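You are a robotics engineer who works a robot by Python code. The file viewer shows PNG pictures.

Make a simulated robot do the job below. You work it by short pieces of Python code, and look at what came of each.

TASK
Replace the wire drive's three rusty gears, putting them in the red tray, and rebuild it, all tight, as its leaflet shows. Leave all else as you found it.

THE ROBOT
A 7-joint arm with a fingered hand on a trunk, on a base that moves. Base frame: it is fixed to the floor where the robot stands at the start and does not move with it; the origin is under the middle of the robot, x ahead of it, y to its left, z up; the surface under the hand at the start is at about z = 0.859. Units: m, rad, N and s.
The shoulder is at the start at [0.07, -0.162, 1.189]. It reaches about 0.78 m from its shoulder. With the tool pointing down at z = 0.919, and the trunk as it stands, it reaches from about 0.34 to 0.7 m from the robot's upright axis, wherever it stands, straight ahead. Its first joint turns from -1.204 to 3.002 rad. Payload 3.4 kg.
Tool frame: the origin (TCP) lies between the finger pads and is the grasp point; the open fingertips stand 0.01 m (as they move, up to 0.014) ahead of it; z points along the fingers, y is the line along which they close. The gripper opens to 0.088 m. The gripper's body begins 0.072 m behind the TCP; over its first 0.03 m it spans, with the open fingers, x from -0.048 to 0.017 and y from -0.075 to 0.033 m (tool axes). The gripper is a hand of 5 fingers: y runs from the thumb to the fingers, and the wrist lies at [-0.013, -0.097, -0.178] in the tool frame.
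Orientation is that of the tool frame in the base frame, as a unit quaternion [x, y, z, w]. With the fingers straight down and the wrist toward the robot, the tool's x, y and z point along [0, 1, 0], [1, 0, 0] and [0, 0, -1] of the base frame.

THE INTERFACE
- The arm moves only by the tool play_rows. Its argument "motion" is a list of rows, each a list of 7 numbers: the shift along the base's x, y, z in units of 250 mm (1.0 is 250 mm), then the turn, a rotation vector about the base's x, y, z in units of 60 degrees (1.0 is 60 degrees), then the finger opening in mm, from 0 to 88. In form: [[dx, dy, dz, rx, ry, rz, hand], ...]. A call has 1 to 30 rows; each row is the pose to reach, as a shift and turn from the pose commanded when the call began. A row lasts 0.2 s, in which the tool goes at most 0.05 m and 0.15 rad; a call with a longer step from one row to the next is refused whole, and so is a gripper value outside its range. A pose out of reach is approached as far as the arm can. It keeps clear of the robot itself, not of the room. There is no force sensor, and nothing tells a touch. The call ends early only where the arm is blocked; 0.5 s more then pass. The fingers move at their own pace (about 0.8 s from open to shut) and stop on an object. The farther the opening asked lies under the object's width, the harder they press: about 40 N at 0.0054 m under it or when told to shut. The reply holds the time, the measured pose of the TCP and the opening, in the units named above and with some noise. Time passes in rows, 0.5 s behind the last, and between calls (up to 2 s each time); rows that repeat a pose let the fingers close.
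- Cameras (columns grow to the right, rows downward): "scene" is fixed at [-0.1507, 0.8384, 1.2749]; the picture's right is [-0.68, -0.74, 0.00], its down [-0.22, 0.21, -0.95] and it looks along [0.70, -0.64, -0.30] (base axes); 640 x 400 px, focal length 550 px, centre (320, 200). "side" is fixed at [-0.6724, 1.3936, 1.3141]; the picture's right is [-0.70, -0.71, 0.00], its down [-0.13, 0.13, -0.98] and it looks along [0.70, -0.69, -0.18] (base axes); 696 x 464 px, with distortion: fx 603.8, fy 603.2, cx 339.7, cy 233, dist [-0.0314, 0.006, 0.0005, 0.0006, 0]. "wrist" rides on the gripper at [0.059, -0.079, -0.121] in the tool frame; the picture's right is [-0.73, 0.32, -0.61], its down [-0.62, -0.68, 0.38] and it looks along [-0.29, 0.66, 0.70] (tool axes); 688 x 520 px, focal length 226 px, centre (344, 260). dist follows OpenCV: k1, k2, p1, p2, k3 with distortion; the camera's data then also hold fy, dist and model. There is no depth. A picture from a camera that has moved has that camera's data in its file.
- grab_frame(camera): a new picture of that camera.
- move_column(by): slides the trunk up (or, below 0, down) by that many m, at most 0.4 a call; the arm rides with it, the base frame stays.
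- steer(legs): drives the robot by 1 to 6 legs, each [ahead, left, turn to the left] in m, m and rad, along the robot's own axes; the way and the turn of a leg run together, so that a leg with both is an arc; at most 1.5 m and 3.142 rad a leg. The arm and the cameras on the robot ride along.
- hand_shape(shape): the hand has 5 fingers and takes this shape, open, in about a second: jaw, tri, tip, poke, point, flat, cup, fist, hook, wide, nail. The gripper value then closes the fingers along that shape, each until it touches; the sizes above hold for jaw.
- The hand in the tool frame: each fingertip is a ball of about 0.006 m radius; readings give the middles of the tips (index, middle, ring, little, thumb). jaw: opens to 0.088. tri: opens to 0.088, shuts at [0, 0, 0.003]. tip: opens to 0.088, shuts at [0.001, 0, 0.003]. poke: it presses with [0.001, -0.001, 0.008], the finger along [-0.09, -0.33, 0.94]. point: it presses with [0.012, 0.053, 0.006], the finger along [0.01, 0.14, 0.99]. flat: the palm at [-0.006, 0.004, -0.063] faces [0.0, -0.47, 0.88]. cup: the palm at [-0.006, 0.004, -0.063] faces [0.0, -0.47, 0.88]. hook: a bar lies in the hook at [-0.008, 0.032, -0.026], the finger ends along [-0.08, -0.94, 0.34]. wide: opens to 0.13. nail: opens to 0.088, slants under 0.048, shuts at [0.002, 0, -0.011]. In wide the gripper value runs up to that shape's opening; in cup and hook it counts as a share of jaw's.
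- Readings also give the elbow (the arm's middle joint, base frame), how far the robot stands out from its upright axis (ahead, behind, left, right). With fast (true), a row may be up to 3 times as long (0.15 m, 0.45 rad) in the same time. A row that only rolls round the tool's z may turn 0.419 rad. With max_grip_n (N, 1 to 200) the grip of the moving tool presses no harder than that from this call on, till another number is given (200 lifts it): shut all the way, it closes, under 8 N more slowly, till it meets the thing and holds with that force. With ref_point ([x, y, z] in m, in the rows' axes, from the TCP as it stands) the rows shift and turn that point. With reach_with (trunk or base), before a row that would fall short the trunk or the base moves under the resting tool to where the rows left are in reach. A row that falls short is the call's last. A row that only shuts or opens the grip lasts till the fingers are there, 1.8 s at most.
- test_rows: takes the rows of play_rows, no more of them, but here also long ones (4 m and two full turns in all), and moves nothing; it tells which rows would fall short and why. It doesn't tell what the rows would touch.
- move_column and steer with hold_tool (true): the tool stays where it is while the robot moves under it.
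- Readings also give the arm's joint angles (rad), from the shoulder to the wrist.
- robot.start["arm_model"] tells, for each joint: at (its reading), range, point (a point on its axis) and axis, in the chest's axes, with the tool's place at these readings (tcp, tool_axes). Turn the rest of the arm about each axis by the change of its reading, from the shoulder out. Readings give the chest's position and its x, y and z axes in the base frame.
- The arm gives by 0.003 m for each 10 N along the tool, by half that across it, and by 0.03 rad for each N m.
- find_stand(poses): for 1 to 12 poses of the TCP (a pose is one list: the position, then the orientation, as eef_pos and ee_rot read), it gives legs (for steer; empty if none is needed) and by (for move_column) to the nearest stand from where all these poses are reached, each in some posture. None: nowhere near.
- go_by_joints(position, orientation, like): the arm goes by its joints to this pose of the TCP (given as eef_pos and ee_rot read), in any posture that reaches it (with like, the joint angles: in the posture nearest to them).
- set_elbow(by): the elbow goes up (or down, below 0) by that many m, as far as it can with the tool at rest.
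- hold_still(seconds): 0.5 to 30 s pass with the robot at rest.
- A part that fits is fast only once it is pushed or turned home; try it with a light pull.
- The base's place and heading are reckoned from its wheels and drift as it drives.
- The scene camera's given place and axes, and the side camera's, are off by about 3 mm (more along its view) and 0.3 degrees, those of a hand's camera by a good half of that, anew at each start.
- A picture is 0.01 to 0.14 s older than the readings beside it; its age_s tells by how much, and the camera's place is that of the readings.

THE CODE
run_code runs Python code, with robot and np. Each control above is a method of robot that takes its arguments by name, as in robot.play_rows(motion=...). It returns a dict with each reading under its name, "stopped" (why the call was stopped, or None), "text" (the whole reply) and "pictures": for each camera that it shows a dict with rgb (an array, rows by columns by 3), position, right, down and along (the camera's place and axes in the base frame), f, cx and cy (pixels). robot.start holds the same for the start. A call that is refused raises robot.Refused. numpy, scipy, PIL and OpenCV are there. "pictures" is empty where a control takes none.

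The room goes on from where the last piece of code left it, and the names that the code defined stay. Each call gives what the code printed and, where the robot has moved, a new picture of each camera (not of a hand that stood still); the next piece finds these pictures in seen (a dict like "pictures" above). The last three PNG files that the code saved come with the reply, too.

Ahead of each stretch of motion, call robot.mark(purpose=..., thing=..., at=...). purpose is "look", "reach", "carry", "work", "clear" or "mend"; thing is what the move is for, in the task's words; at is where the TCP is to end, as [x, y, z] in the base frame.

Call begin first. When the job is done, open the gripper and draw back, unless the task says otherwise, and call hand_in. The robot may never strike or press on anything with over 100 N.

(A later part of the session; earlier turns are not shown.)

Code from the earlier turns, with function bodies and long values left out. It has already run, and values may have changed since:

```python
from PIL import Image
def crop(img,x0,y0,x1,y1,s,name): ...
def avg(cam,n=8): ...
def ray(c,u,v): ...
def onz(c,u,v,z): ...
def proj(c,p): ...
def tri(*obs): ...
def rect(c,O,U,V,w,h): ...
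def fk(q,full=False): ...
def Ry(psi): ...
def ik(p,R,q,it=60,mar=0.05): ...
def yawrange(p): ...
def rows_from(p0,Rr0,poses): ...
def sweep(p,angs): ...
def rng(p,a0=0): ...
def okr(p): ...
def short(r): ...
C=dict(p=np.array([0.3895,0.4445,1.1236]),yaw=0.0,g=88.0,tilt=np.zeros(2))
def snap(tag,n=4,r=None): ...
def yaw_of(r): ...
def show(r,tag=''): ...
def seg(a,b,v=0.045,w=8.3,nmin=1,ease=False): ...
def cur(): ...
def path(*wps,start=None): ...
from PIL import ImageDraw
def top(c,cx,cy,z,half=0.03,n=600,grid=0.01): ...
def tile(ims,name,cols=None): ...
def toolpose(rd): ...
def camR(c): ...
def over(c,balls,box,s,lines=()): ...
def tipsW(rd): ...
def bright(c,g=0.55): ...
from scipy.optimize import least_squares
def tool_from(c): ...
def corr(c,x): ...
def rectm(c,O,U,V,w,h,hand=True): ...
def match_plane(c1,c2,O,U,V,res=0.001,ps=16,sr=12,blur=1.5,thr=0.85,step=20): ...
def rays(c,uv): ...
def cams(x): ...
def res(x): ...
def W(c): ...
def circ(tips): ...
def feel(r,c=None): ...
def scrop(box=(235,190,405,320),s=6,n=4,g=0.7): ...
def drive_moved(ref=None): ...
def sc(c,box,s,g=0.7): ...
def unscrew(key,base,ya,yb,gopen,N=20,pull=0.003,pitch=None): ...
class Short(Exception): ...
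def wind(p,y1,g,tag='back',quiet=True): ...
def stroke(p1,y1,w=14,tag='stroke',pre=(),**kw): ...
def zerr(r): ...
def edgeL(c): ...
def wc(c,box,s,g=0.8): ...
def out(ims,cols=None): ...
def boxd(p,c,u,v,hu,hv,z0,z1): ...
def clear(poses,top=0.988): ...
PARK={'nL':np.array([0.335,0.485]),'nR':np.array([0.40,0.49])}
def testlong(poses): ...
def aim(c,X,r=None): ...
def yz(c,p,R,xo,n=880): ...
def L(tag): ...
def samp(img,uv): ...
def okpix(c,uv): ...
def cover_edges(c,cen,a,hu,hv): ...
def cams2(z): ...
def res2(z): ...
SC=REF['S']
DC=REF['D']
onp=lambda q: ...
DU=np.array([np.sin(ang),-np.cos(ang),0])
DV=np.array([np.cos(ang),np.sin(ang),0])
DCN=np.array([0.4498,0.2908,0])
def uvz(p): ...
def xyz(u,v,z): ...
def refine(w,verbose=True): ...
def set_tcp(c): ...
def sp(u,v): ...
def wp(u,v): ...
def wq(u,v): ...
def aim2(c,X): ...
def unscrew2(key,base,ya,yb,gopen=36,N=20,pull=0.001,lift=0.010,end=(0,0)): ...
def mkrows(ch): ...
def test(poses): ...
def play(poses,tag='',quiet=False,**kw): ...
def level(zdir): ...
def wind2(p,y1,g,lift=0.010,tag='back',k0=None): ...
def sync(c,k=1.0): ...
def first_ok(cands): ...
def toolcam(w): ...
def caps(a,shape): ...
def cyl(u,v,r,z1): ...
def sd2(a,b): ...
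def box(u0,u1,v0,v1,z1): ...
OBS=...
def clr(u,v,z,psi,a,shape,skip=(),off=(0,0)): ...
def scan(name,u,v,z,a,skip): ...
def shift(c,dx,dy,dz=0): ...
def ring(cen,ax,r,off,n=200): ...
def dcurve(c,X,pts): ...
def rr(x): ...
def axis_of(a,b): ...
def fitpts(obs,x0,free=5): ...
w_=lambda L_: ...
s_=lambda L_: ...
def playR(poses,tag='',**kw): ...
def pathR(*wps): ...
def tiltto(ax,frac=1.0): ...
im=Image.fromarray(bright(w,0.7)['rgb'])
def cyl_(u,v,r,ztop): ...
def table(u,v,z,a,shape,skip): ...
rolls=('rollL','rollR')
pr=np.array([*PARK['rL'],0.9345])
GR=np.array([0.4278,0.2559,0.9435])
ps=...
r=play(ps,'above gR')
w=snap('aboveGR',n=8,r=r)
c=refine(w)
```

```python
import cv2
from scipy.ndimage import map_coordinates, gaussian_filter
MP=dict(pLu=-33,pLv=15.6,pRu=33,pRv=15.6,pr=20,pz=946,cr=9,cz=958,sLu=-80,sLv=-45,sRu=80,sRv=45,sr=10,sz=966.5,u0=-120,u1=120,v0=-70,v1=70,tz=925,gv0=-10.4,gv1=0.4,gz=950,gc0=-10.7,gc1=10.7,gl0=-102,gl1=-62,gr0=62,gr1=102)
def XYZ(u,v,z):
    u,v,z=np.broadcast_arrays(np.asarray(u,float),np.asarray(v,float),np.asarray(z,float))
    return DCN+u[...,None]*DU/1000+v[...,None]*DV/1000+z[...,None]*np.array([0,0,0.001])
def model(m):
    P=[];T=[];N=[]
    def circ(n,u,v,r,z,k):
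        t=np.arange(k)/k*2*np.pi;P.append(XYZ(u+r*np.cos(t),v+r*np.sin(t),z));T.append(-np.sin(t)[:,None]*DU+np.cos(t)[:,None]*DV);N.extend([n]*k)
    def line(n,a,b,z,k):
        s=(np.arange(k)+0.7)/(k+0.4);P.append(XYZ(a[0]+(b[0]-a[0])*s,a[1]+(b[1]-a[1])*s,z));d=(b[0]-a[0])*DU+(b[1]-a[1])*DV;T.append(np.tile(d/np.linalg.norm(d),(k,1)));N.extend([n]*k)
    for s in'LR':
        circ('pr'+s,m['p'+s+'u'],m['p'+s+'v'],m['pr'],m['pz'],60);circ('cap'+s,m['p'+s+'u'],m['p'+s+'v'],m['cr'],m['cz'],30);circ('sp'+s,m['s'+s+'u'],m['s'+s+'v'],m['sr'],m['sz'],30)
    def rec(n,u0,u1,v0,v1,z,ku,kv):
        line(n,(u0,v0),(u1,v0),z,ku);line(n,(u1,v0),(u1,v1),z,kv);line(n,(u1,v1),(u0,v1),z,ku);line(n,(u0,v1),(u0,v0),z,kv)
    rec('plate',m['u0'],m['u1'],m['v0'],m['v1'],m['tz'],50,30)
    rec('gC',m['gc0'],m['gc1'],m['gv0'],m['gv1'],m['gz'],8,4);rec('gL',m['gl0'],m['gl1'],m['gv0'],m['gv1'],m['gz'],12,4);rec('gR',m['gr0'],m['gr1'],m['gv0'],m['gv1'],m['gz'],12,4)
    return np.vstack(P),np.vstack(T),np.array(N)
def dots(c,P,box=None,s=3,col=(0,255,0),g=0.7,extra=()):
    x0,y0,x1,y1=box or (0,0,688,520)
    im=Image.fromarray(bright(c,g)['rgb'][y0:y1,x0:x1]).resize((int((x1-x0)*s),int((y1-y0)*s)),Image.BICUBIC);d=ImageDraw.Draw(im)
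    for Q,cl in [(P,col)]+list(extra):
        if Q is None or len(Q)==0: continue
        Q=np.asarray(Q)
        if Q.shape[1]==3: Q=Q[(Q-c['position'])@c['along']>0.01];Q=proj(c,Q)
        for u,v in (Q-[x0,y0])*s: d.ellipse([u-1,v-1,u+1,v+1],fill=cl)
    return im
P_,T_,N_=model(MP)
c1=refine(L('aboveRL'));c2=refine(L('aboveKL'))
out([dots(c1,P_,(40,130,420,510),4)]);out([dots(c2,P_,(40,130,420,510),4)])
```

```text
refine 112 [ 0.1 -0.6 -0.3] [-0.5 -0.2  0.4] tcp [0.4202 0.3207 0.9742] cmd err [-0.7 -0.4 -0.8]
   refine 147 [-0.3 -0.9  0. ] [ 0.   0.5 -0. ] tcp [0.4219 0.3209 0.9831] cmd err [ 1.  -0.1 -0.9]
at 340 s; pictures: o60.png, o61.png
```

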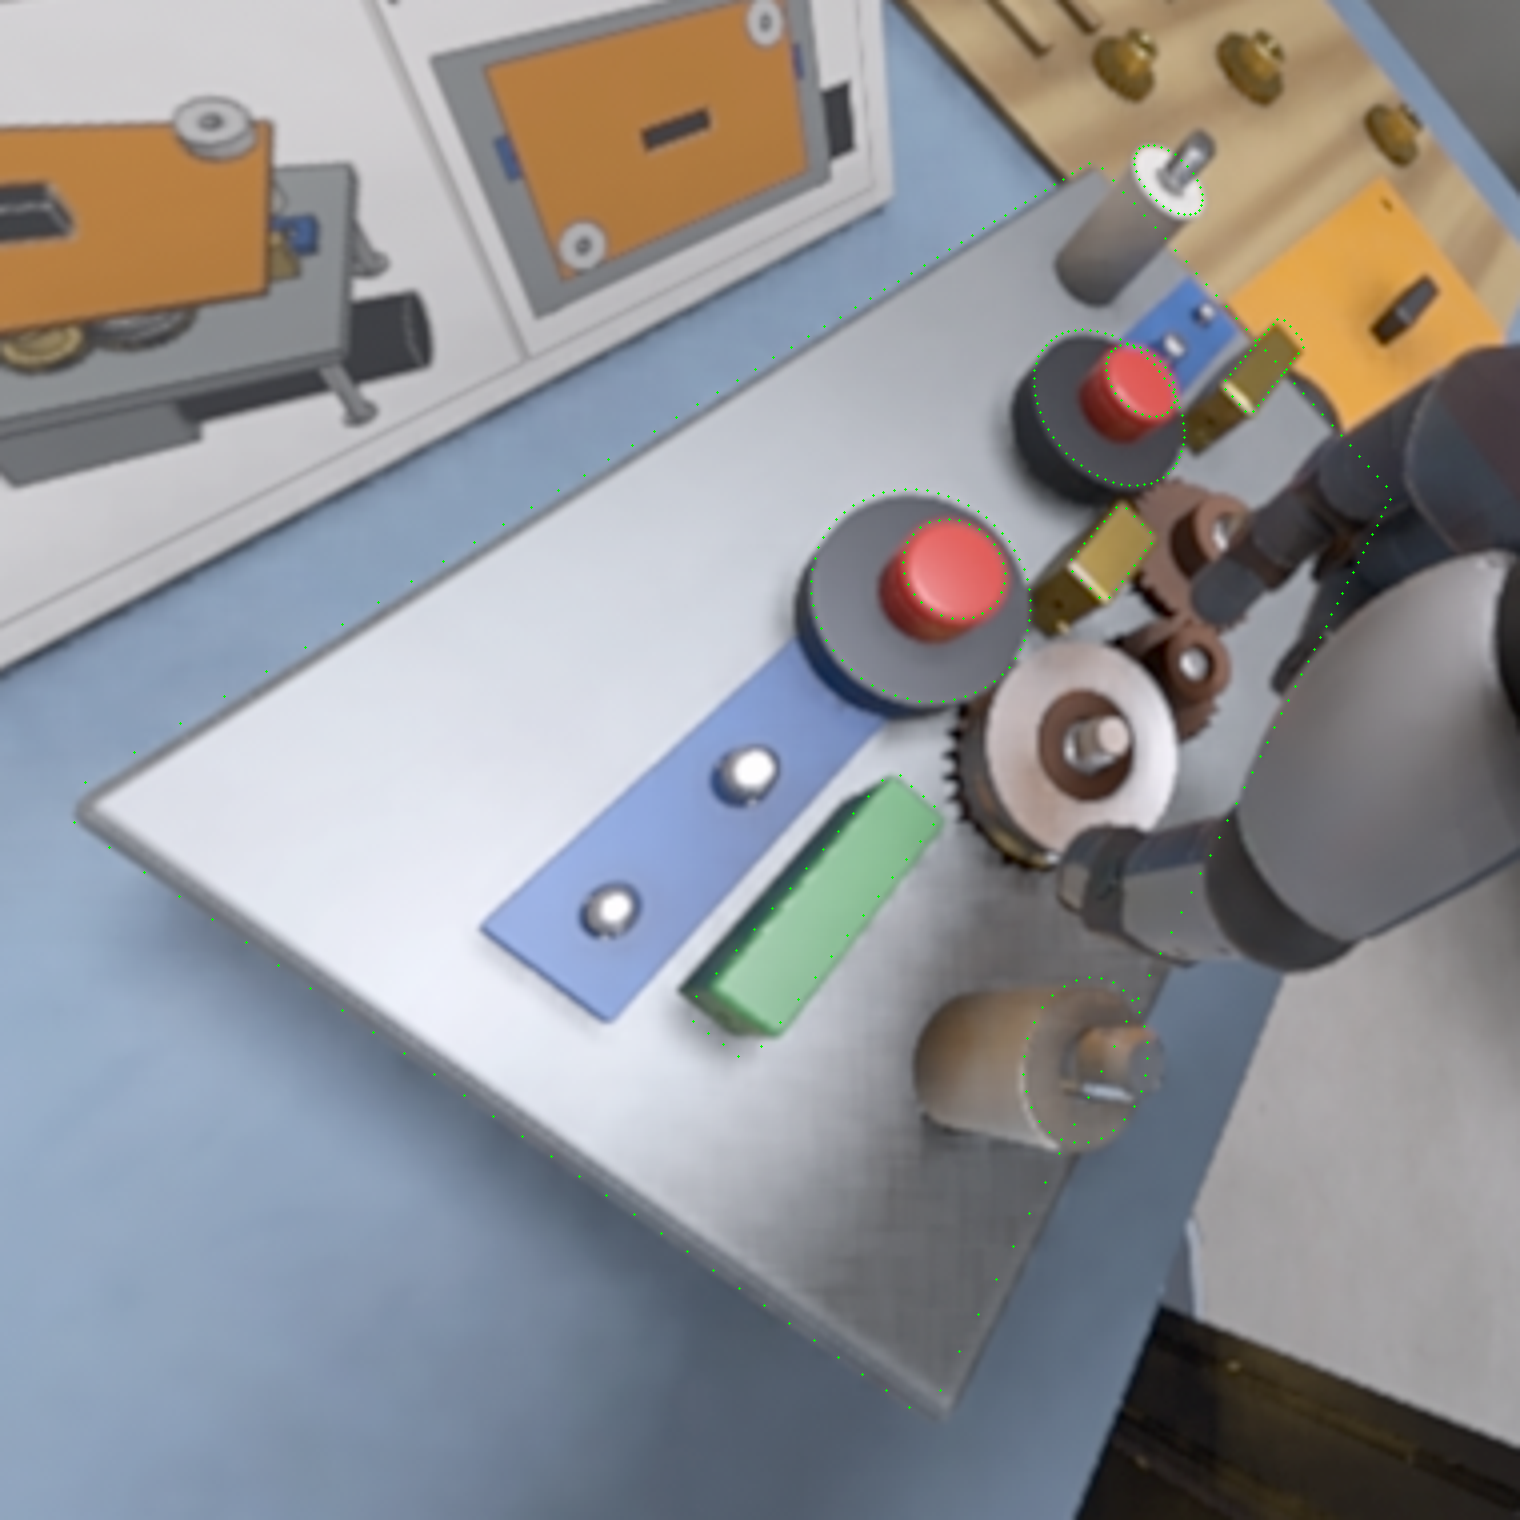

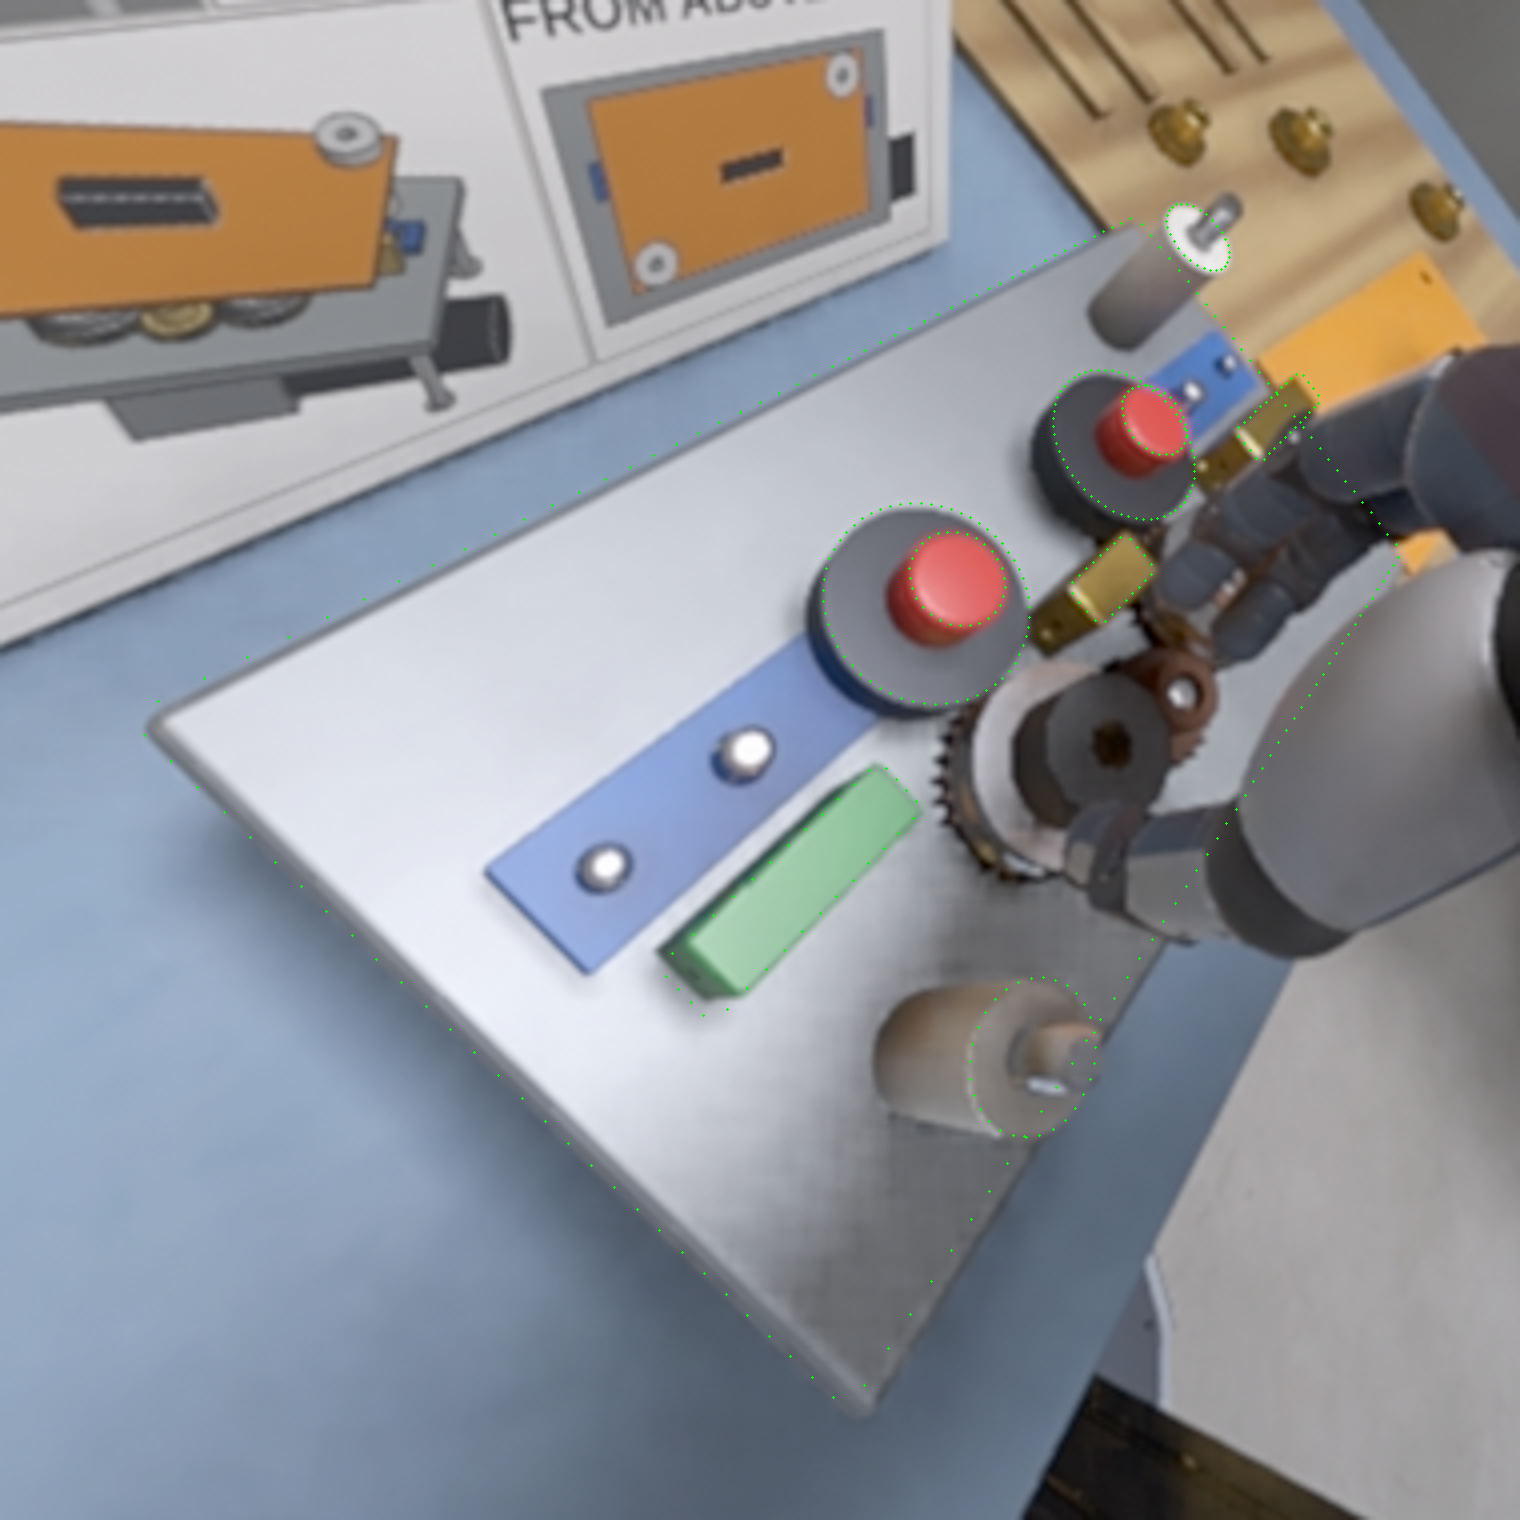

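```python
MP=dict(pLu=-33,pLv=15.6,pRu=33,pRv=15.6,pr=19.8,pz=945.5,pb=933,cr=9,cz=958,sLu=-80,sLv=-45,sRu=80,sRv=45,sr=10,sz=966.5,u0=-119,u1=119,v0=-69.5,v1=69,tz=925,gv0=-10.4,gv1=0.4,gz=950,gc0=-10.7,gc1=10.7,gl0=-100,gl1=-62,gr0=62,gr1=100,lv0=5.6,lv1=25.6,l0=-110,l1=110,lz=930)
def model(m):
    """points, outward normals, kind (+1 top edge, -1 foot), names"""
    P=[];O=[];K=[];N=[]
    def circ(n,u,v,r,z,k,kind):
        t=np.arange(k)/k*2*np.pi;P.append(XYZ(u+r*np.cos(t),v+r*np.sin(t),z));O.append(np.cos(t)[:,None]*DU+np.sin(t)[:,None]*DV);N.extend([n]*k);K.extend([kind]*k)
    def line(n,a,b,z,k,kind):
        s=(np.arange(k)+1.0)/(k+1.0);P.append(XYZ(a[0]+(b[0]-a[0])*s,a[1]+(b[1]-a[1])*s,z));d=(b[1]-a[1])*DU-(b[0]-a[0])*DV;O.append(np.tile(d/np.linalg.norm(d),(k,1)));N.extend([n]*k);K.extend([kind]*k)
    for s in'LR':
        u,v=m['p'+s+'u'],m['p'+s+'v']
        circ('pr'+s,u,v,m['pr'],m['pz'],60,1);circ('pr'+s,u,v,m['pr'],m['pb'],60,-1);circ('cap'+s,u,v,m['cr'],m['cz'],36,1);circ('cap'+s,u,v,m['cr'],m['pz'],36,-1)
        u,v=m['s'+s+'u'],m['s'+s+'v'];circ('sp'+s,u,v,m['sr'],m['sz'],36,1);circ('sp'+s,u,v,m['sr'],m['tz'],36,-1)
    def rec(n,u0,u1,v0,v1,z,ku,kv,kind,sides=(0,1,2,3)):
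        cs=[(u0,v0),(u1,v0),(u1,v1),(u0,v1)]
        for i in sides: line(n,cs[i],cs[(i+1)%4],z,ku if i%2==0 else kv,kind)
    rec('plate',m['u0'],m['u1'],m['v0'],m['v1'],m['tz'],40,24,1)
    for kind,z,zl in((1,m['gz'],m['lz']),(-1,m['tz'],m['tz'])):
        rec('gC',m['gc0'],m['gc1'],m['gv0'],m['gv1'],z,7,3,kind);rec('gL',m['gl0'],m['gl1'],m['gv0'],m['gv1'],z,12,3,kind);rec('gR',m['gr0'],m['gr1'],m['gv0'],m['gv1'],z,12,3,kind)
        rec('lL',m['l0'],-54,m['lv0'],m['lv1'],zl,14,6,kind,(0,2,3));rec('lR',54,m['l1'],m['lv0'],m['lv1'],zl,14,6,kind,(0,1,2))
    return np.vstack(P),np.vstack(O),np.array(K),np.array(N)
HM=np.zeros((520,688),np.uint8);cv2.fillPoly(HM,[np.array([(296,325),(312,300),(318,270),(360,232),(400,205),(470,220),(560,275),(688,240),(688,520),(490,520),(480,430),(425,355),(360,380),(296,372)])],1)
SOL=[cyl_(s*33,15.6,19.3,945) for s in(-1,1)]+[cyl_(s*33,15.6,8.5,957.5) for s in(-1,1)]+[cyl_(s*80,s*45,9.5,966) for s in(-1,1)]+[cyl_(s*80,s*45,4.5,981) for s in(-1,1)]+[cyl_(s*33,-25.7,20.5,945) for s in(-1,1)]+[cyl_(s*33,-25.7,13,961) for s in(-1,1)]+[cyl_(0,-35.6,15,933),cyl_(0,-35.6,8,945),OBS['park']]
def box_(u0,u1,v0,v1,z): return lambda Q:np.maximum.reduce([u0-Q[:,0],Q[:,0]-u1,v0-Q[:,1],Q[:,1]-v1,Q[:,2]-z])
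SOL+=[box_(-10,10,-10,0,949.5),box_(-99.5,-62.5,-10,0,949.5),box_(62.5,99.5,-10,0,949.5)]
def UVZ(P): q=np.asarray(P)-DCN;return np.stack([q@DU,q@DV,np.asarray(P)[...,2]],-1)*1000
def esearch(c,P,Tn,rng=3.0,thr=5,img=None):
    """sub-pixel colour edges along the picture normal of the tangents Tn"""
    img=gaussian_filter(bright(c,0.7)['rgb'].astype(float),(0.5,0.5,0)) if img is None else img
    U=proj(c,P);t=proj(c,P+1e-4*Tn)-U;t/=np.linalg.norm(t,axis=1)[:,None];n=np.c_[-t[:,1],t[:,0]]
    s=np.arange(-rng-1,rng+1.01,0.25);prof=0
    for a in(-0.8,0,0.8):
        Q=U[:,None]+s[None,:,None]*n[:,None]+a*t[:,None]-0.5
        prof=prof+np.stack([map_coordinates(img[...,k],[Q[...,1],Q[...,0]],order=1,mode='nearest') for k in range(3)],-1)/3
    g=np.linalg.norm(prof[:,4:]-prof[:,:-4],axis=-1);sg=s[2:-2]
    gw=g*np.exp(-0.5*(sg/(rng*0.9))**2);k=np.argmax(gw,1);i=np.arange(len(P))
    for _ in range(3):
        k=np.clip(k,1,len(sg)-2);k=k+(g[i,k+1]>g[i,k]).astype(int)-(g[i,k-1]>g[i,k]).astype(int)
    ok=(k>=3)&(k<=len(sg)-4);k=np.clip(k,3,len(sg)-4)
    ww=np.stack([g[i,k+j] for j in range(-3,4)],1);ww=np.maximum(ww-0.6*ww.max(1,keepdims=True),0)+1e-9;d=sg[k]+0.25*(ww@np.arange(-3,4))/ww.sum(1)
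    ok&=g[i,k]>thr
    return U+d[:,None]*n,n,ok,g[i,k]
def medges(c,m,rng=3.0,mask=HM):
    P,O,K,N=model(m);d=c['position']-P;d/=np.linalg.norm(d,axis=1)[:,None];dh=d[:,:2]/np.linalg.norm(d[:,:2],axis=1)[:,None]
    f=(O*d).sum(1);vis=np.where(K>0,f<-0.06,f>0.12)&((P-c['position'])@c['along']>0.03)
    U=np.nan_to_num(proj(c,P));vis&=(U[:,0]>6)&(U[:,0]<682)&(U[:,1]>6)&(U[:,1]<514)
    if mask is not None: vis&=mask[np.clip(U[:,1],0,519).astype(int),np.clip(U[:,0],0,687).astype(int)]==0
    idx=np.where(vis)[0];Q=UVZ(P[idx,None]+d[idx,None]*np.arange(0.001,0.08,0.0015)[None,:,None]).reshape(-1,3)
    hit=np.any([s(Q)<0 for s in SOL],0).reshape(len(idx),-1).any(1);idx=idx[~hit]
    E,n,ok,g=esearch(c,P[idx],np.cross([0,0,1.],O[idx]),rng,8)
    return idx[ok],E[ok],n[ok]
tags=['open1','aboveKR','downKR','turnKR1','backKR','aboveKL','turnKL1','aboveRR','downRR','aboveRL','downRL','liftRL','rLdown2','aboveGR','turnKR2','liftH','fallen1']
cams=[]
for t in tags:
    w=L(t);c=refine(w,False) if -81<w['cmd'][1]<31 else set_tcp(W(w));cams.append(c)
keys=list(MP);m0=np.array([MP[k] for k in keys],float);xm=m0.copy();E6=np.zeros((len(cams),6))
from scipy.sparse import lil_matrix
for it,rng in enumerate((4,3,2.5,2)):
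    m=dict(zip(keys,xm));obs=[medges(corr(c,e),m,rng) for c,e in zip(cams,E6)]
    def f(x):
        P=model(dict(zip(keys,x[:len(keys)])))[0];E=x[len(keys):].reshape(-1,6)/1000
        o=[((proj(corr(c,e),P[i])-U)*n).sum(1)/0.6 for c,e,(i,U,n) in zip(cams,E,obs)]
        return np.concatenate(o+[(x[:len(keys)]-m0)/2.0,(E/([0.0005]*3+[0.001]*3)).ravel()])
    s=least_squares(f,np.r_[xm,E6.ravel()*1000],loss='soft_l1',max_nfev=12);xm=s.x[:len(keys)];E6=s.x[len(keys):].reshape(-1,6)/1000
    print(it,np.median(np.abs(s.fun))*0.6,[len(o[0]) for o in obs])
M1=dict(zip(keys,xm));print({k:round(float(v),2) for k,v in M1.items()})
for t,c,e in zip(tags,cams,E6):
    c2=set_tcp(corr(c,e));print(t,np.round(e*1000,1),'tcp-cmd',np.round((c2['tcp']-c['cmd'][0])*1000,1))
j=tags.index('aboveRL');c=corr(cams[j],E6[j]);out([dots(c,model(M1)[0][obs[j][0]],(40,130,420,510),4,extra=[(obs[j][1],(255,0,255))])])
```

```text
0 0.2503365887692034 [327, 320, 285, 235, 269, 297, 126, 289, 266, 329, 316, 336, 167, 300, 302, 31, 104]
1 0.22585489599275635 [331, 323, 297, 229, 286, 306, 159, 318, 294, 349, 324, 343, 189, 301, 321, 31, 98]
2 0.22142767157668938 [331, 324, 303, 230, 286, 306, 160, 307, 291, 345, 322, 342, 188, 305, 313, 32, 101]
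3 0.21297047573886285 [330, 325, 300, 230, 282, 302, 159, 313, 286, 347, 322, 341, 187, 297, 305, 32, 97]
{'pLu': -33.24, 'pLv': 15.42, 'pRu': 32.81, 'pRv': 15.35, 'pr': 19.81, 'pz': 945.37, 'pb': 933.17, 'cr': 9.08, 'cz': 958.5, 'sLu': -80.52, 'sLv': -45.29, 'sRu': 80.32, 'sRv': 45.02, 'sr': 10.02, 'sz': 965.95, 'u0': -118.54, 'u1': 117.41, 'v0': -73.12, 'v1': 67.55, 'tz': 925.66, 'gv0': -10.84, 'gv1': 0.49, 'gz': 950.78, 'gc0': -10.73, 'gc1': 10.48, 'gl0': -98.05, 'gl1': -62.46, 'gr0': 62.39, 'gr1': 97.8, 'lv0': 4.65, 'lv1': 26.28, 'l0': -106.34, 'l1': 105.84, 'lz': 932.76}
open1 [-0.   0.  -0.2 -0.1 -0.   0.8] tcp-cmd [-0.4  1.1  0.5]
aboveKR [-0.   0.2 -0.2  1.1 -0.  -0.2] tcp-cmd [-1.   1.1 -1.1]
downKR [-0.   0.3  0.   1.5 -1.   1. ] tcp-cmd [-1.2  1.3 -0.3]
turnKR1 [-0.2 -0.2 -0.5 -0.4  0.8 -0.3] tcp-cmd [-1.1  0.7 -1.4]
backKR [-0.   0.3 -0.1  1.3 -0.6  1.4] tcp-cmd [-2.8 -0.3 -0.8]
aboveKL [-0.  -0.2 -0.7 -0.1 -0.5 -1.6] tcp-cmd [ 1.2  0.3 -0.4]
turnKL1 [ 0.2  0.5 -0.2  0.1 -4.7  7.4] tcp-cmd [1.5 0.9 0.7]
aboveRR [ 0.1 -0.   1.9  1.1 -0.4 -1.1] tcp-cmd [1.6 0.  0.5]
downRR [-0.4 -1.   0.5  0.6  0.5 -0.7] tcp-cmd [0.3 0.1 0.6]
aboveRL [-0.4 -0.2  0.1  0.2  0.4  0.3] tcp-cmd [-0.3 -0.4 -1. ]
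downRL [-0.7 -0.1  0.3  0.4  0.4  1.3] tcp-cmd [ 0.3  0.9 -0.1]
liftRL [-0.9  0.   0.2  0.5  1.5  1.1] tcp-cmd [1.  1.  0.3]
rLdown2 [ 0.5 -0.8  0.1  0.3 -0.9 -0.4] tcp-cmd [-0.  -0.7  0.6]
aboveGR [ 0.7 -0.2 -0.1 -0.3  0.6  0.7] tcp-cmd [-1.2  0.4 -0.9]
turnKR2 [ 0.2 -1.3  0.6 -2.7 -0.1 -0.4] tcp-cmd [-1.   2.5 -1.2]
liftH [ 0.1 -0.4 -0.7  0.9 -0.5  0.3] tcp-cmd [-2.3  1.9  0.5]
fallen1 [-0.5 -0.   0.4 -0.3 -0.3 -0.9] tcp-cmd [-0.6 -0.9 -0.9]
at 340 s; pictures: o62.png
```

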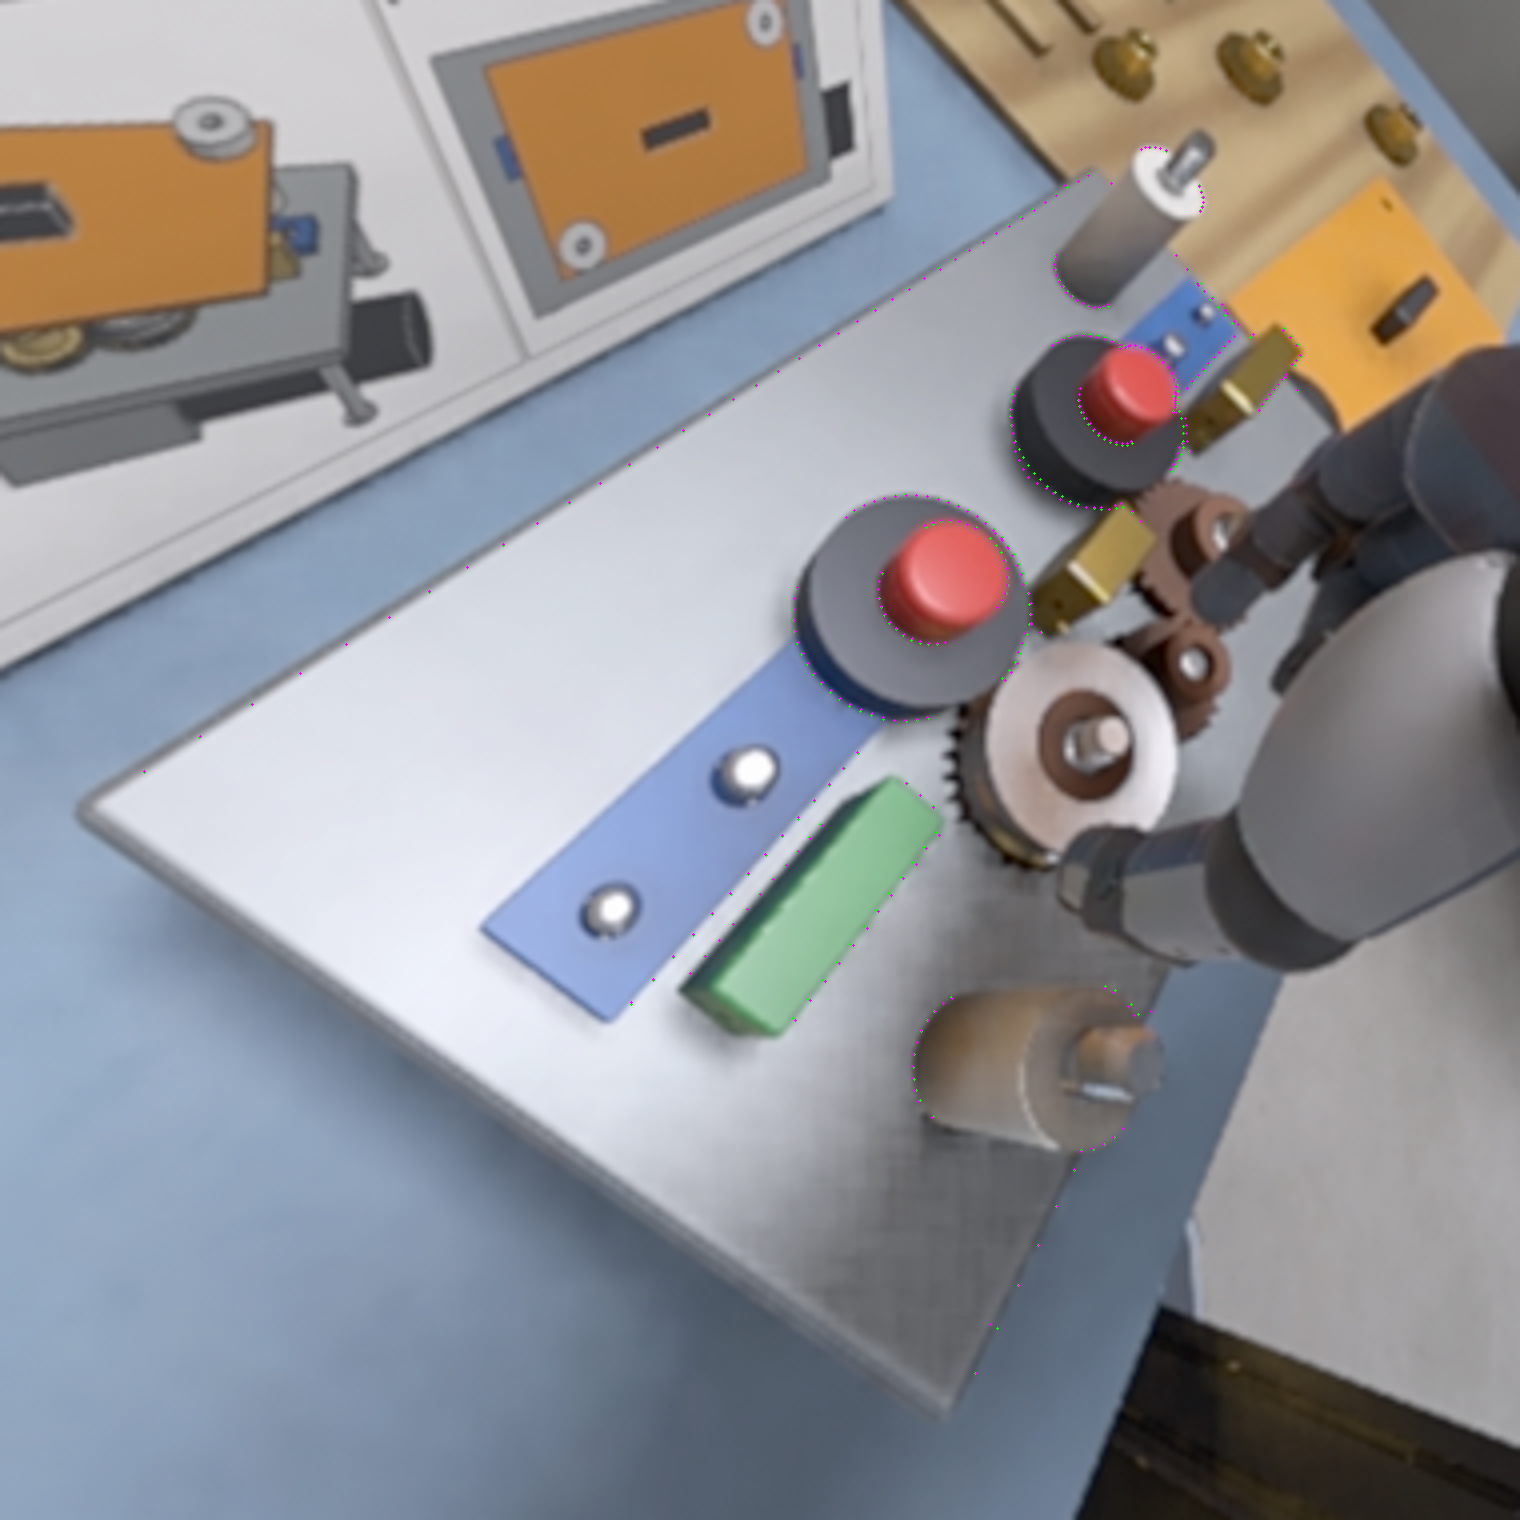

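```python
PM=model(M1)[0]
def dref(w,verbose=True,mask=HM,sig=0.0009):
    c0=W(w);e=np.zeros(6)
    for rng in(4,3,2,2):
        i,U,n=medges(corr(c0,e),M1,rng,mask)
        e=least_squares(lambda e:np.r_[((proj(corr(c0,e),PM[i])-U)*n).sum(1)/0.5/np.sqrt(max(1,len(i)/120)),e/([sig]*3+[0.0015]*3)],e,x_scale=0.001,loss='soft_l1',f_scale=0.6).x
    c=set_tcp(corr(c0,e));res=((proj(c,PM[i])-U)*n).sum(1)
    if verbose: print('   dref',len(i),round(float(np.median(abs(res))),2),np.round(e*1000,1),'tcp',np.round(c['tcp'],4),'cmd err',np.round((c['tcp']-w['cmd'][0])*1000,1))
    return c
def cfit(c,cen,r,arc=None,rng=2.5,free_r=True,thr=8,n=72,mask=None,it=3):
    """level circle at the height cen[2]; arc: 'far','near' or None"""
    x=np.array([cen[0],cen[1],r]);t=np.arange(n)/n*2*np.pi;O=np.c_[np.cos(t),np.sin(t),0*t];d=c['position']-np.array(cen);d[2]=0;d/=np.linalg.norm(d)
    if arc=='far':O=O[O@d<0.15]
    if arc=='near':O=O[O@d>-0.15]
    pts=lambda x:np.array([x[0],x[1],cen[2]])+x[2]*O
    for k in range(it):
        U,nn,ok,g=esearch(c,pts(x),np.cross([0,0,1.],O),rng if k==0 else min(rng,1.8),thr)
        if mask is not None: ok&=mask[U[:,1].astype(int),U[:,0].astype(int)]==0
        s=least_squares(lambda x:np.r_[((proj(c,pts(x))-U)*nn).sum(1)[ok]*np.sqrt(np.minimum(g[ok]/25,1)),(x[2]-r)/(0.002 if free_r else 0.00002)],x,x_scale=0.001,loss='soft_l1',f_scale=0.25);x=s.x
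    return np.array([x[0],x[1],cen[2]]),x[2],U[ok],float(np.median(abs(s.fun)))
SH={'L':xyz(-33,-25.7,945),'R':xyz(33,-25.7,945),'P':xyz(0,-35.6,945)}
ims=[]
for t in('aboveRL','downRL','liftRL','rLdown2','aboveGR','aboveKL','open1','aboveRR'):
    c=dref(L(t));o=[]
    for k,rr in(('L',0.010),('R',0.010),('P',0.008)):
        U=proj(c,SH[k])
        if not(10<U[0]<678 and 10<U[1]<510): continue
        p,r_,E,res=cfit(c,SH[k],rr);o.append((k,np.round(uvz(p)[:2],1).tolist(),round(r_*1000,1),len(E),round(res,2)))
    print(t,o)
c=dref(L('aboveGR'));out([top(bright(c,0.6),*SH[k][:2],0.945,0.02,560) for k in'LPR'],3)
```

```text
dref 347 0.24 [-0.5 -0.5  0.7  0.2  0.7  0.6] tcp [0.4206 0.3207 0.974 ] cmd err [-0.3 -0.4 -1. ]
aboveRL [('L', [-33.0, -25.0], np.float64(10.5), 72, 0.07), ('R', [33.2, -24.7], np.float64(10.4), 42, 0.18), ('P', [-0.2, -35.0], np.float64(8.7), 63, 0.22)]
   dref 321 0.25 [-0.4 -0.2  0.5  0.4  0.2  1.2] tcp [0.422  0.3221 0.9432] cmd err [ 0.3  0.9 -0.1]
downRL [('L', [-32.9, -25.2], np.float64(10.5), 72, 0.11), ('R', [33.3, -24.8], np.float64(10.2), 38, 0.29), ('P', [1.9, -35.7], np.float64(7.1), 53, 0.3)]
   dref 341 0.25 [-0.6 -0.1  1.5 -0.1  0.7  1.7] tcp [0.4221 0.3216 0.9567] cmd err [1.  1.  0.3]
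liftRL [('L', [-34.1, -25.2], np.float64(11.0), 38, 0.38), ('R', [33.4, -24.9], np.float64(10.4), 41, 0.18), ('P', [-0.5, -35.1], np.float64(8.8), 32, 0.08)]
   dref 187 0.3 [ 0.6 -0.9  0.1  0.  -1.6 -0.4] tcp [0.4168 0.1983 0.9406] cmd err [-0.  -0.7  0.6]
rLdown2 [('R', [32.9, -25.4], np.float64(10.3), 72, 0.21), ('P', [-0.4, -35.9], np.float64(8.2), 56, 0.16)]
   dref 301 0.17 [ 0.7 -0.2 -0.1 -0.3  0.6  0.8] tcp [0.4266 0.2563 0.9546] cmd err [-1.2  0.4 -0.9]
aboveGR [('L', [-33.5, -25.9], np.float64(10.7), 43, 0.14), ('R', [33.2, -25.6], np.float64(10.6), 57, 0.27), ('P', [-0.8, -35.9], np.float64(8.3), 62, 0.2)]
   dref 302 0.23 [ 0.7 -0.3  0.   0.1 -0.1 -1.4] tcp [0.4221 0.3213 0.9836] cmd err [ 1.2  0.3 -0.4]
aboveKL [('L', [-34.3, -25.3], np.float64(9.6), 16, 0.33), ('R', [31.9, -24.7], np.float64(7.9), 26, 0.26), ('P', [-0.1, -35.5], np.float64(8.4), 60, 0.24)]
   dref 330 0.18 [ 0.4 -0.2  0.4 -0.1  0.4  1.4] tcp [0.4395 0.1911 1.0306] cmd err [-0.5  1.1  0.6]
open1 [('L', [-33.4, -25.7], np.float64(9.6), 35, 0.38), ('R', [32.7, -27.0], np.float64(9.5), 35, 0.4), ('P', [-0.2, -35.8], np.float64(8.1), 70, 0.18)]
   dref 315 0.19 [ 0.1  0.   1.9  1.3 -0.5 -1.1] tcp [0.4291 0.2554 0.9735] cmd err [1.6 0.  0.5]
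aboveRR [('L', [-33.2, -25.7], np.float64(10.7), 72, 0.14), ('R', [33.0, -25.6], np.float64(10.6), 72, 0.07), ('P', [-0.6, -35.4], np.float64(8.2), 54, 0.22)]
   dref 301 0.17 [ 0.7 -0.2 -0.1 -0.3  0.6  0.8] tcp [0.4266 0.2563 0.9546] cmd err [-1.2  0.4 -0.9]
at 340 s; pictures: o63.png
```

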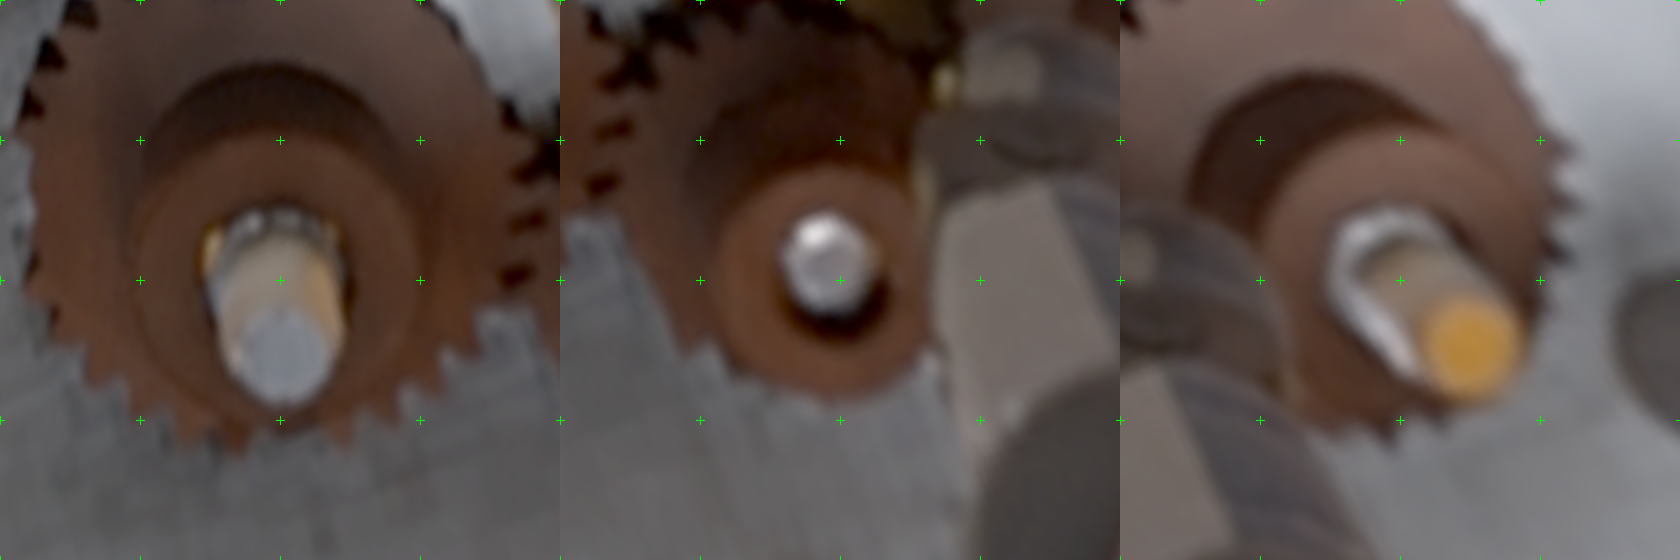

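```python
SH={'L':xyz(-33.2,-25.5,945),'R':xyz(33.0,-25.4,945),'P':xyz(-0.3,-35.7,945)}
print(SH)
g=np.array([0.4286,0.2552,0.9440])
r=play([(g+[0,0,0.010],-95,30),(g+[0,0,0.003],-95,30),(g,-95,30),(g,-95,0)],'grip gR',max_grip_n=8)
w=snap('gripGR',r=r);c=dref(w)
robot.mark(purpose='carry',thing='right rusty gear',at=[0.385,0.685,0.874])
r=play([(g+[0,0,0.004],-95,0),(g+[0,0,0.010],-95,0),(g+[0,0,0.016],-95,0)],'lift gR')
w2=snap('liftGR',r=r);c2=dref(w2)
cr=lambda w,box=(260,250,400,390),s=4.2:Image.fromarray(bright(w,0.55)['rgb']).crop(box).resize((int((box[2]-box[0])*s),int((box[3]-box[1])*s)),Image.BICUBIC)
out([cr(w),cr(w2),scrop((300,205,384,289),7)],3)
```

```text
{'L': array([0.4211, 0.3213, 0.945 ]), 'R': array([0.4278, 0.2554, 0.945 ]), 'P': array([0.4143, 0.2875, 0.945 ])}
grip gR t=342.0 pos=[0.4286 0.2556 0.9436] err(mm)=[ 0.   0.4 -0.4] yaw=-95.0/-95.0 tilt=[-0.12 -0.22] w=19.1 stop=None
    tips [[0.2, 15.6, 3.4], [-6.7, -2.5, -40.9], [0.1, -13.3, 2.1]] q [2.087, 0.12, -2.519, 1.876, 1.885, -1.297, 3.011] trunk 0.266
   dref 290 0.19 [-0.  -0.9 -0.5  0.6  0.1  0.1] tcp [0.4289 0.2555 0.9442] cmd err [0.3 0.3 0.2]
lift gR t=343.1 pos=[0.4272 0.2556 0.961 ] err(mm)=[-1.4  0.4  1. ] yaw=-95.0/-95.0 tilt=[-0.12 -0.22] w=17.7 stop=None
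    tips [[0.2, 14.2, 3.0], [-6.1, -2.4, -49.1], [0.0, -12.8, 2.2]] q [2.128, 0.136, -2.501, 1.892, 1.906, -1.321, 2.991] trunk 0.266
   dref 300 0.18 [-0.7  0.6  0.6  0.2 -0.1  0.6] tcp [0.4281 0.2553 0.9604] cmd err [-0.5  0.1  0.4]
at 343 s; pictures: scene, wrist, side, o64.png
```

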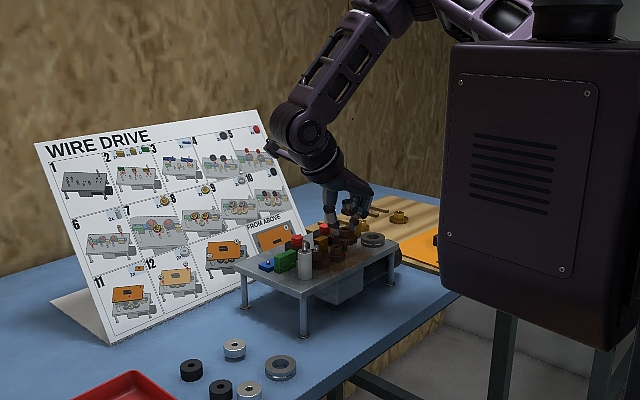

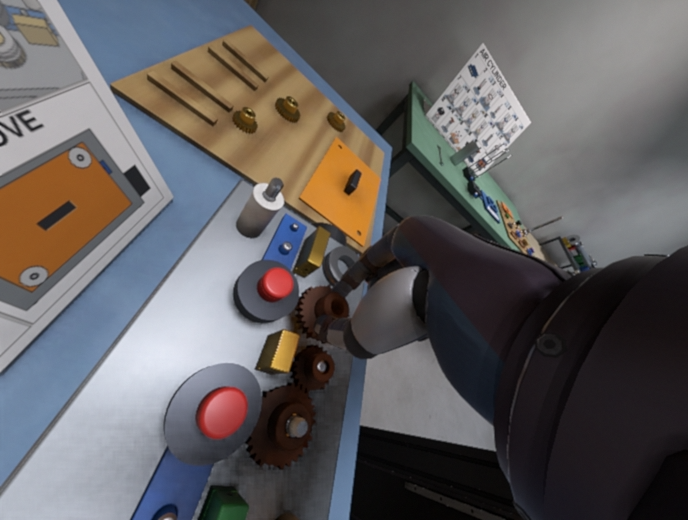

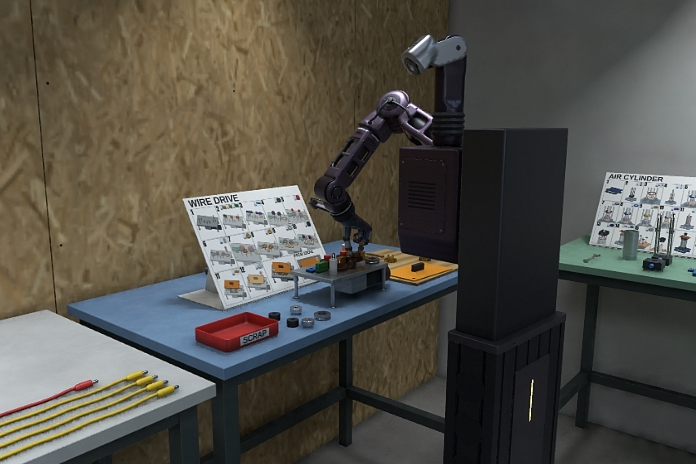

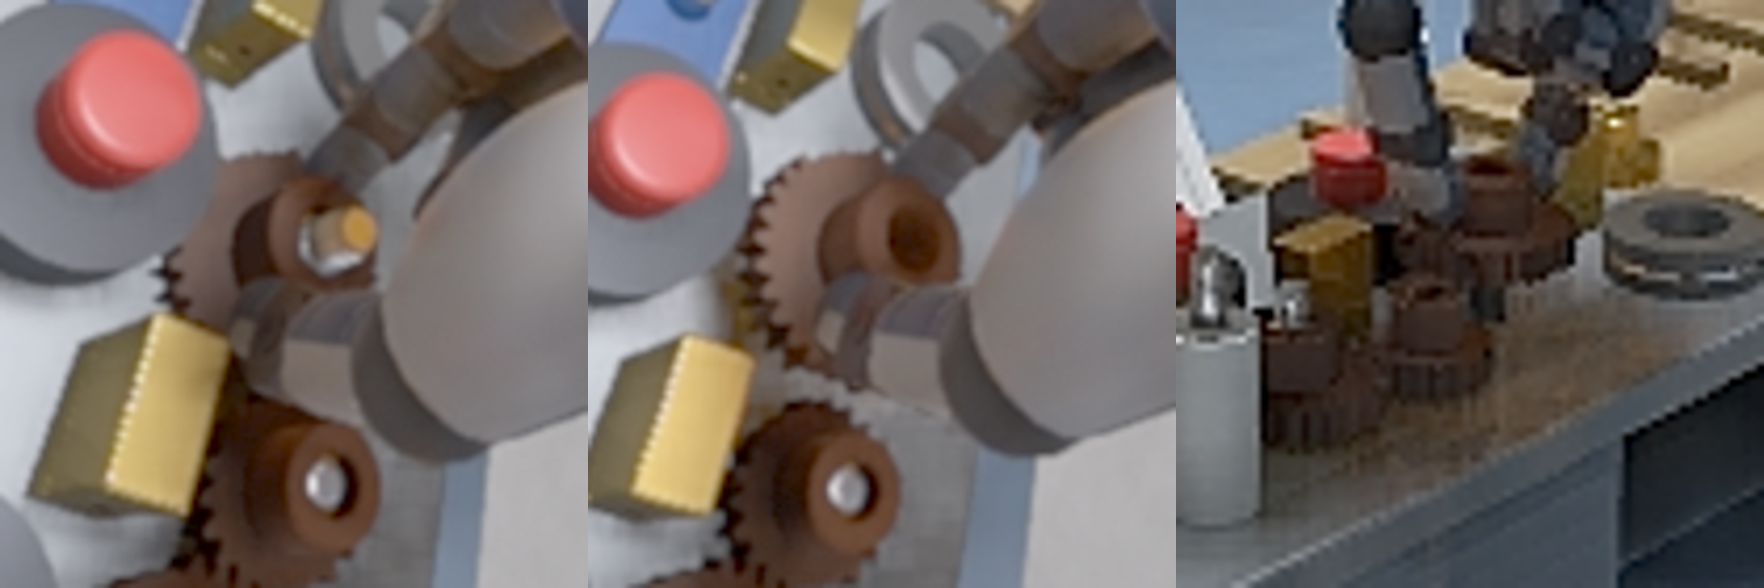

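```python
sd=dict(DC,rgb=avg('side')['rgb']);scn=dict(SC,rgb=avg('scene')['rgb'])
wp=L('parkKL');cp=set_tcp(W(wp))
out([top(bright(sd,0.7),0.36,0.69,0.880,0.11,590,0.02),top(bright(scn,0.7),0.36,0.69,0.880,0.11,590,0.02),top(bright(cp,0.7),0.36,0.69,0.880,0.11,590,0.02)],3)
def to_tray(P,y1,zup=1.015):
    p0=C['p'];y0=C['yaw'];g=C['g']
    return path((p0*[1,1,0]+[0,0,0.982],y0,g,0.012),([p0[0]+0.004,p0[1]+0.02,zup-0.005],y0+8,g),([0.425,0.42,zup],y0+(y1-y0)*0.5,g),([0.40,0.60,0.985],y1-16,g),([P[0]+0.003,P[1]-0.015,0.94],y1,g),([P[0],P[1],0.905],y1,g),([P[0],P[1],P[2]+0.012],y1,g))
for P in([0.372,0.70,0.874],[0.365,0.705,0.874],[0.375,0.685,0.874]):
    for y1 in(35,45,55,65):
        ps=to_tray(P,y1);print(P,y1,len(ps),test(ps),clear(ps[4:]))
```

```text
[0.372, 0.7, 0.874] 35 21 row 20, 21 (row 20: joint 2 at its end (1 is at the shoulder); short by 0.018 m and 0.0 rad; no clear posture reaches the last pose from here; it does with the base 0.071 m ahead and 0.071 to the left; it does with the tool turned by [0.052, 0.262, 0.0] rad about the base axes; with reach_with the robot looks for a place from which the rows are in reach) {'drive': 0.04, 'tray': 0.022, 'leaf': 0.142}
[0.372, 0.7, 0.874] 45 23 None {'drive': 0.04, 'tray': 0.022, 'leaf': 0.142}
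[0.372, 0.7, 0.874] 55 25 None {'drive': 0.04, 'tray': 0.022, 'leaf': 0.143}
[0.372, 0.7, 0.874] 65 25 None {'drive': 0.04, 'tray': 0.022, 'leaf': 0.144}
[0.365, 0.705, 0.874] 35 21 row 20, 21 (row 20: the arm would meet the robot's body; short by 0.033 m and 0.0 rad; no clear posture reaches the last pose from here; it does with the base 0.071 m ahead and 0.071 to the left; it does with the tool turned by [0.209, 0.157, 0.0] rad about the base axes; with reach_with the robot looks for a place from which the rows are in reach) {'drive': 0.04, 'tray': 0.022, 'leaf': 0.142}
[0.365, 0.705, 0.874] 45 23 row 23 (row 23: the arm would meet the robot's body; short by 0.019 m and 0.0 rad; the last pose is in reach with the trunk moved by -0.05 m; with reach_with the robot looks for a place from which the rows are in reach) {'drive': 0.04, 'tray': 0.022, 'leaf': 0.142}
[0.365, 0.705, 0.874] 55 25 None {'drive': 0.04, 'tray': 0.022, 'leaf': 0.143}
[0.365, 0.705, 0.874] 65 25 None {'drive': 0.04, 'tray': 0.022, 'leaf': 0.144}
[0.375, 0.685, 0.874] 35 20 None {'drive': 0.04, 'tray': 0.022, 'leaf': 0.135}
[0.375, 0.685, 0.874] 45 22 None {'drive': 0.04, 'tray': 0.022, 'leaf': 0.14}
[0.375, 0.685, 0.874] 55 24 None {'drive': 0.04, 'tray': 0.022, 'leaf': 0.143}
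[0.375, 0.685, 0.874] 65 24 None {'drive': 0.04, 'tray': 0.022, 'leaf': 0.144}
at 343 s; pictures: scene, wrist, side, o65.png
```

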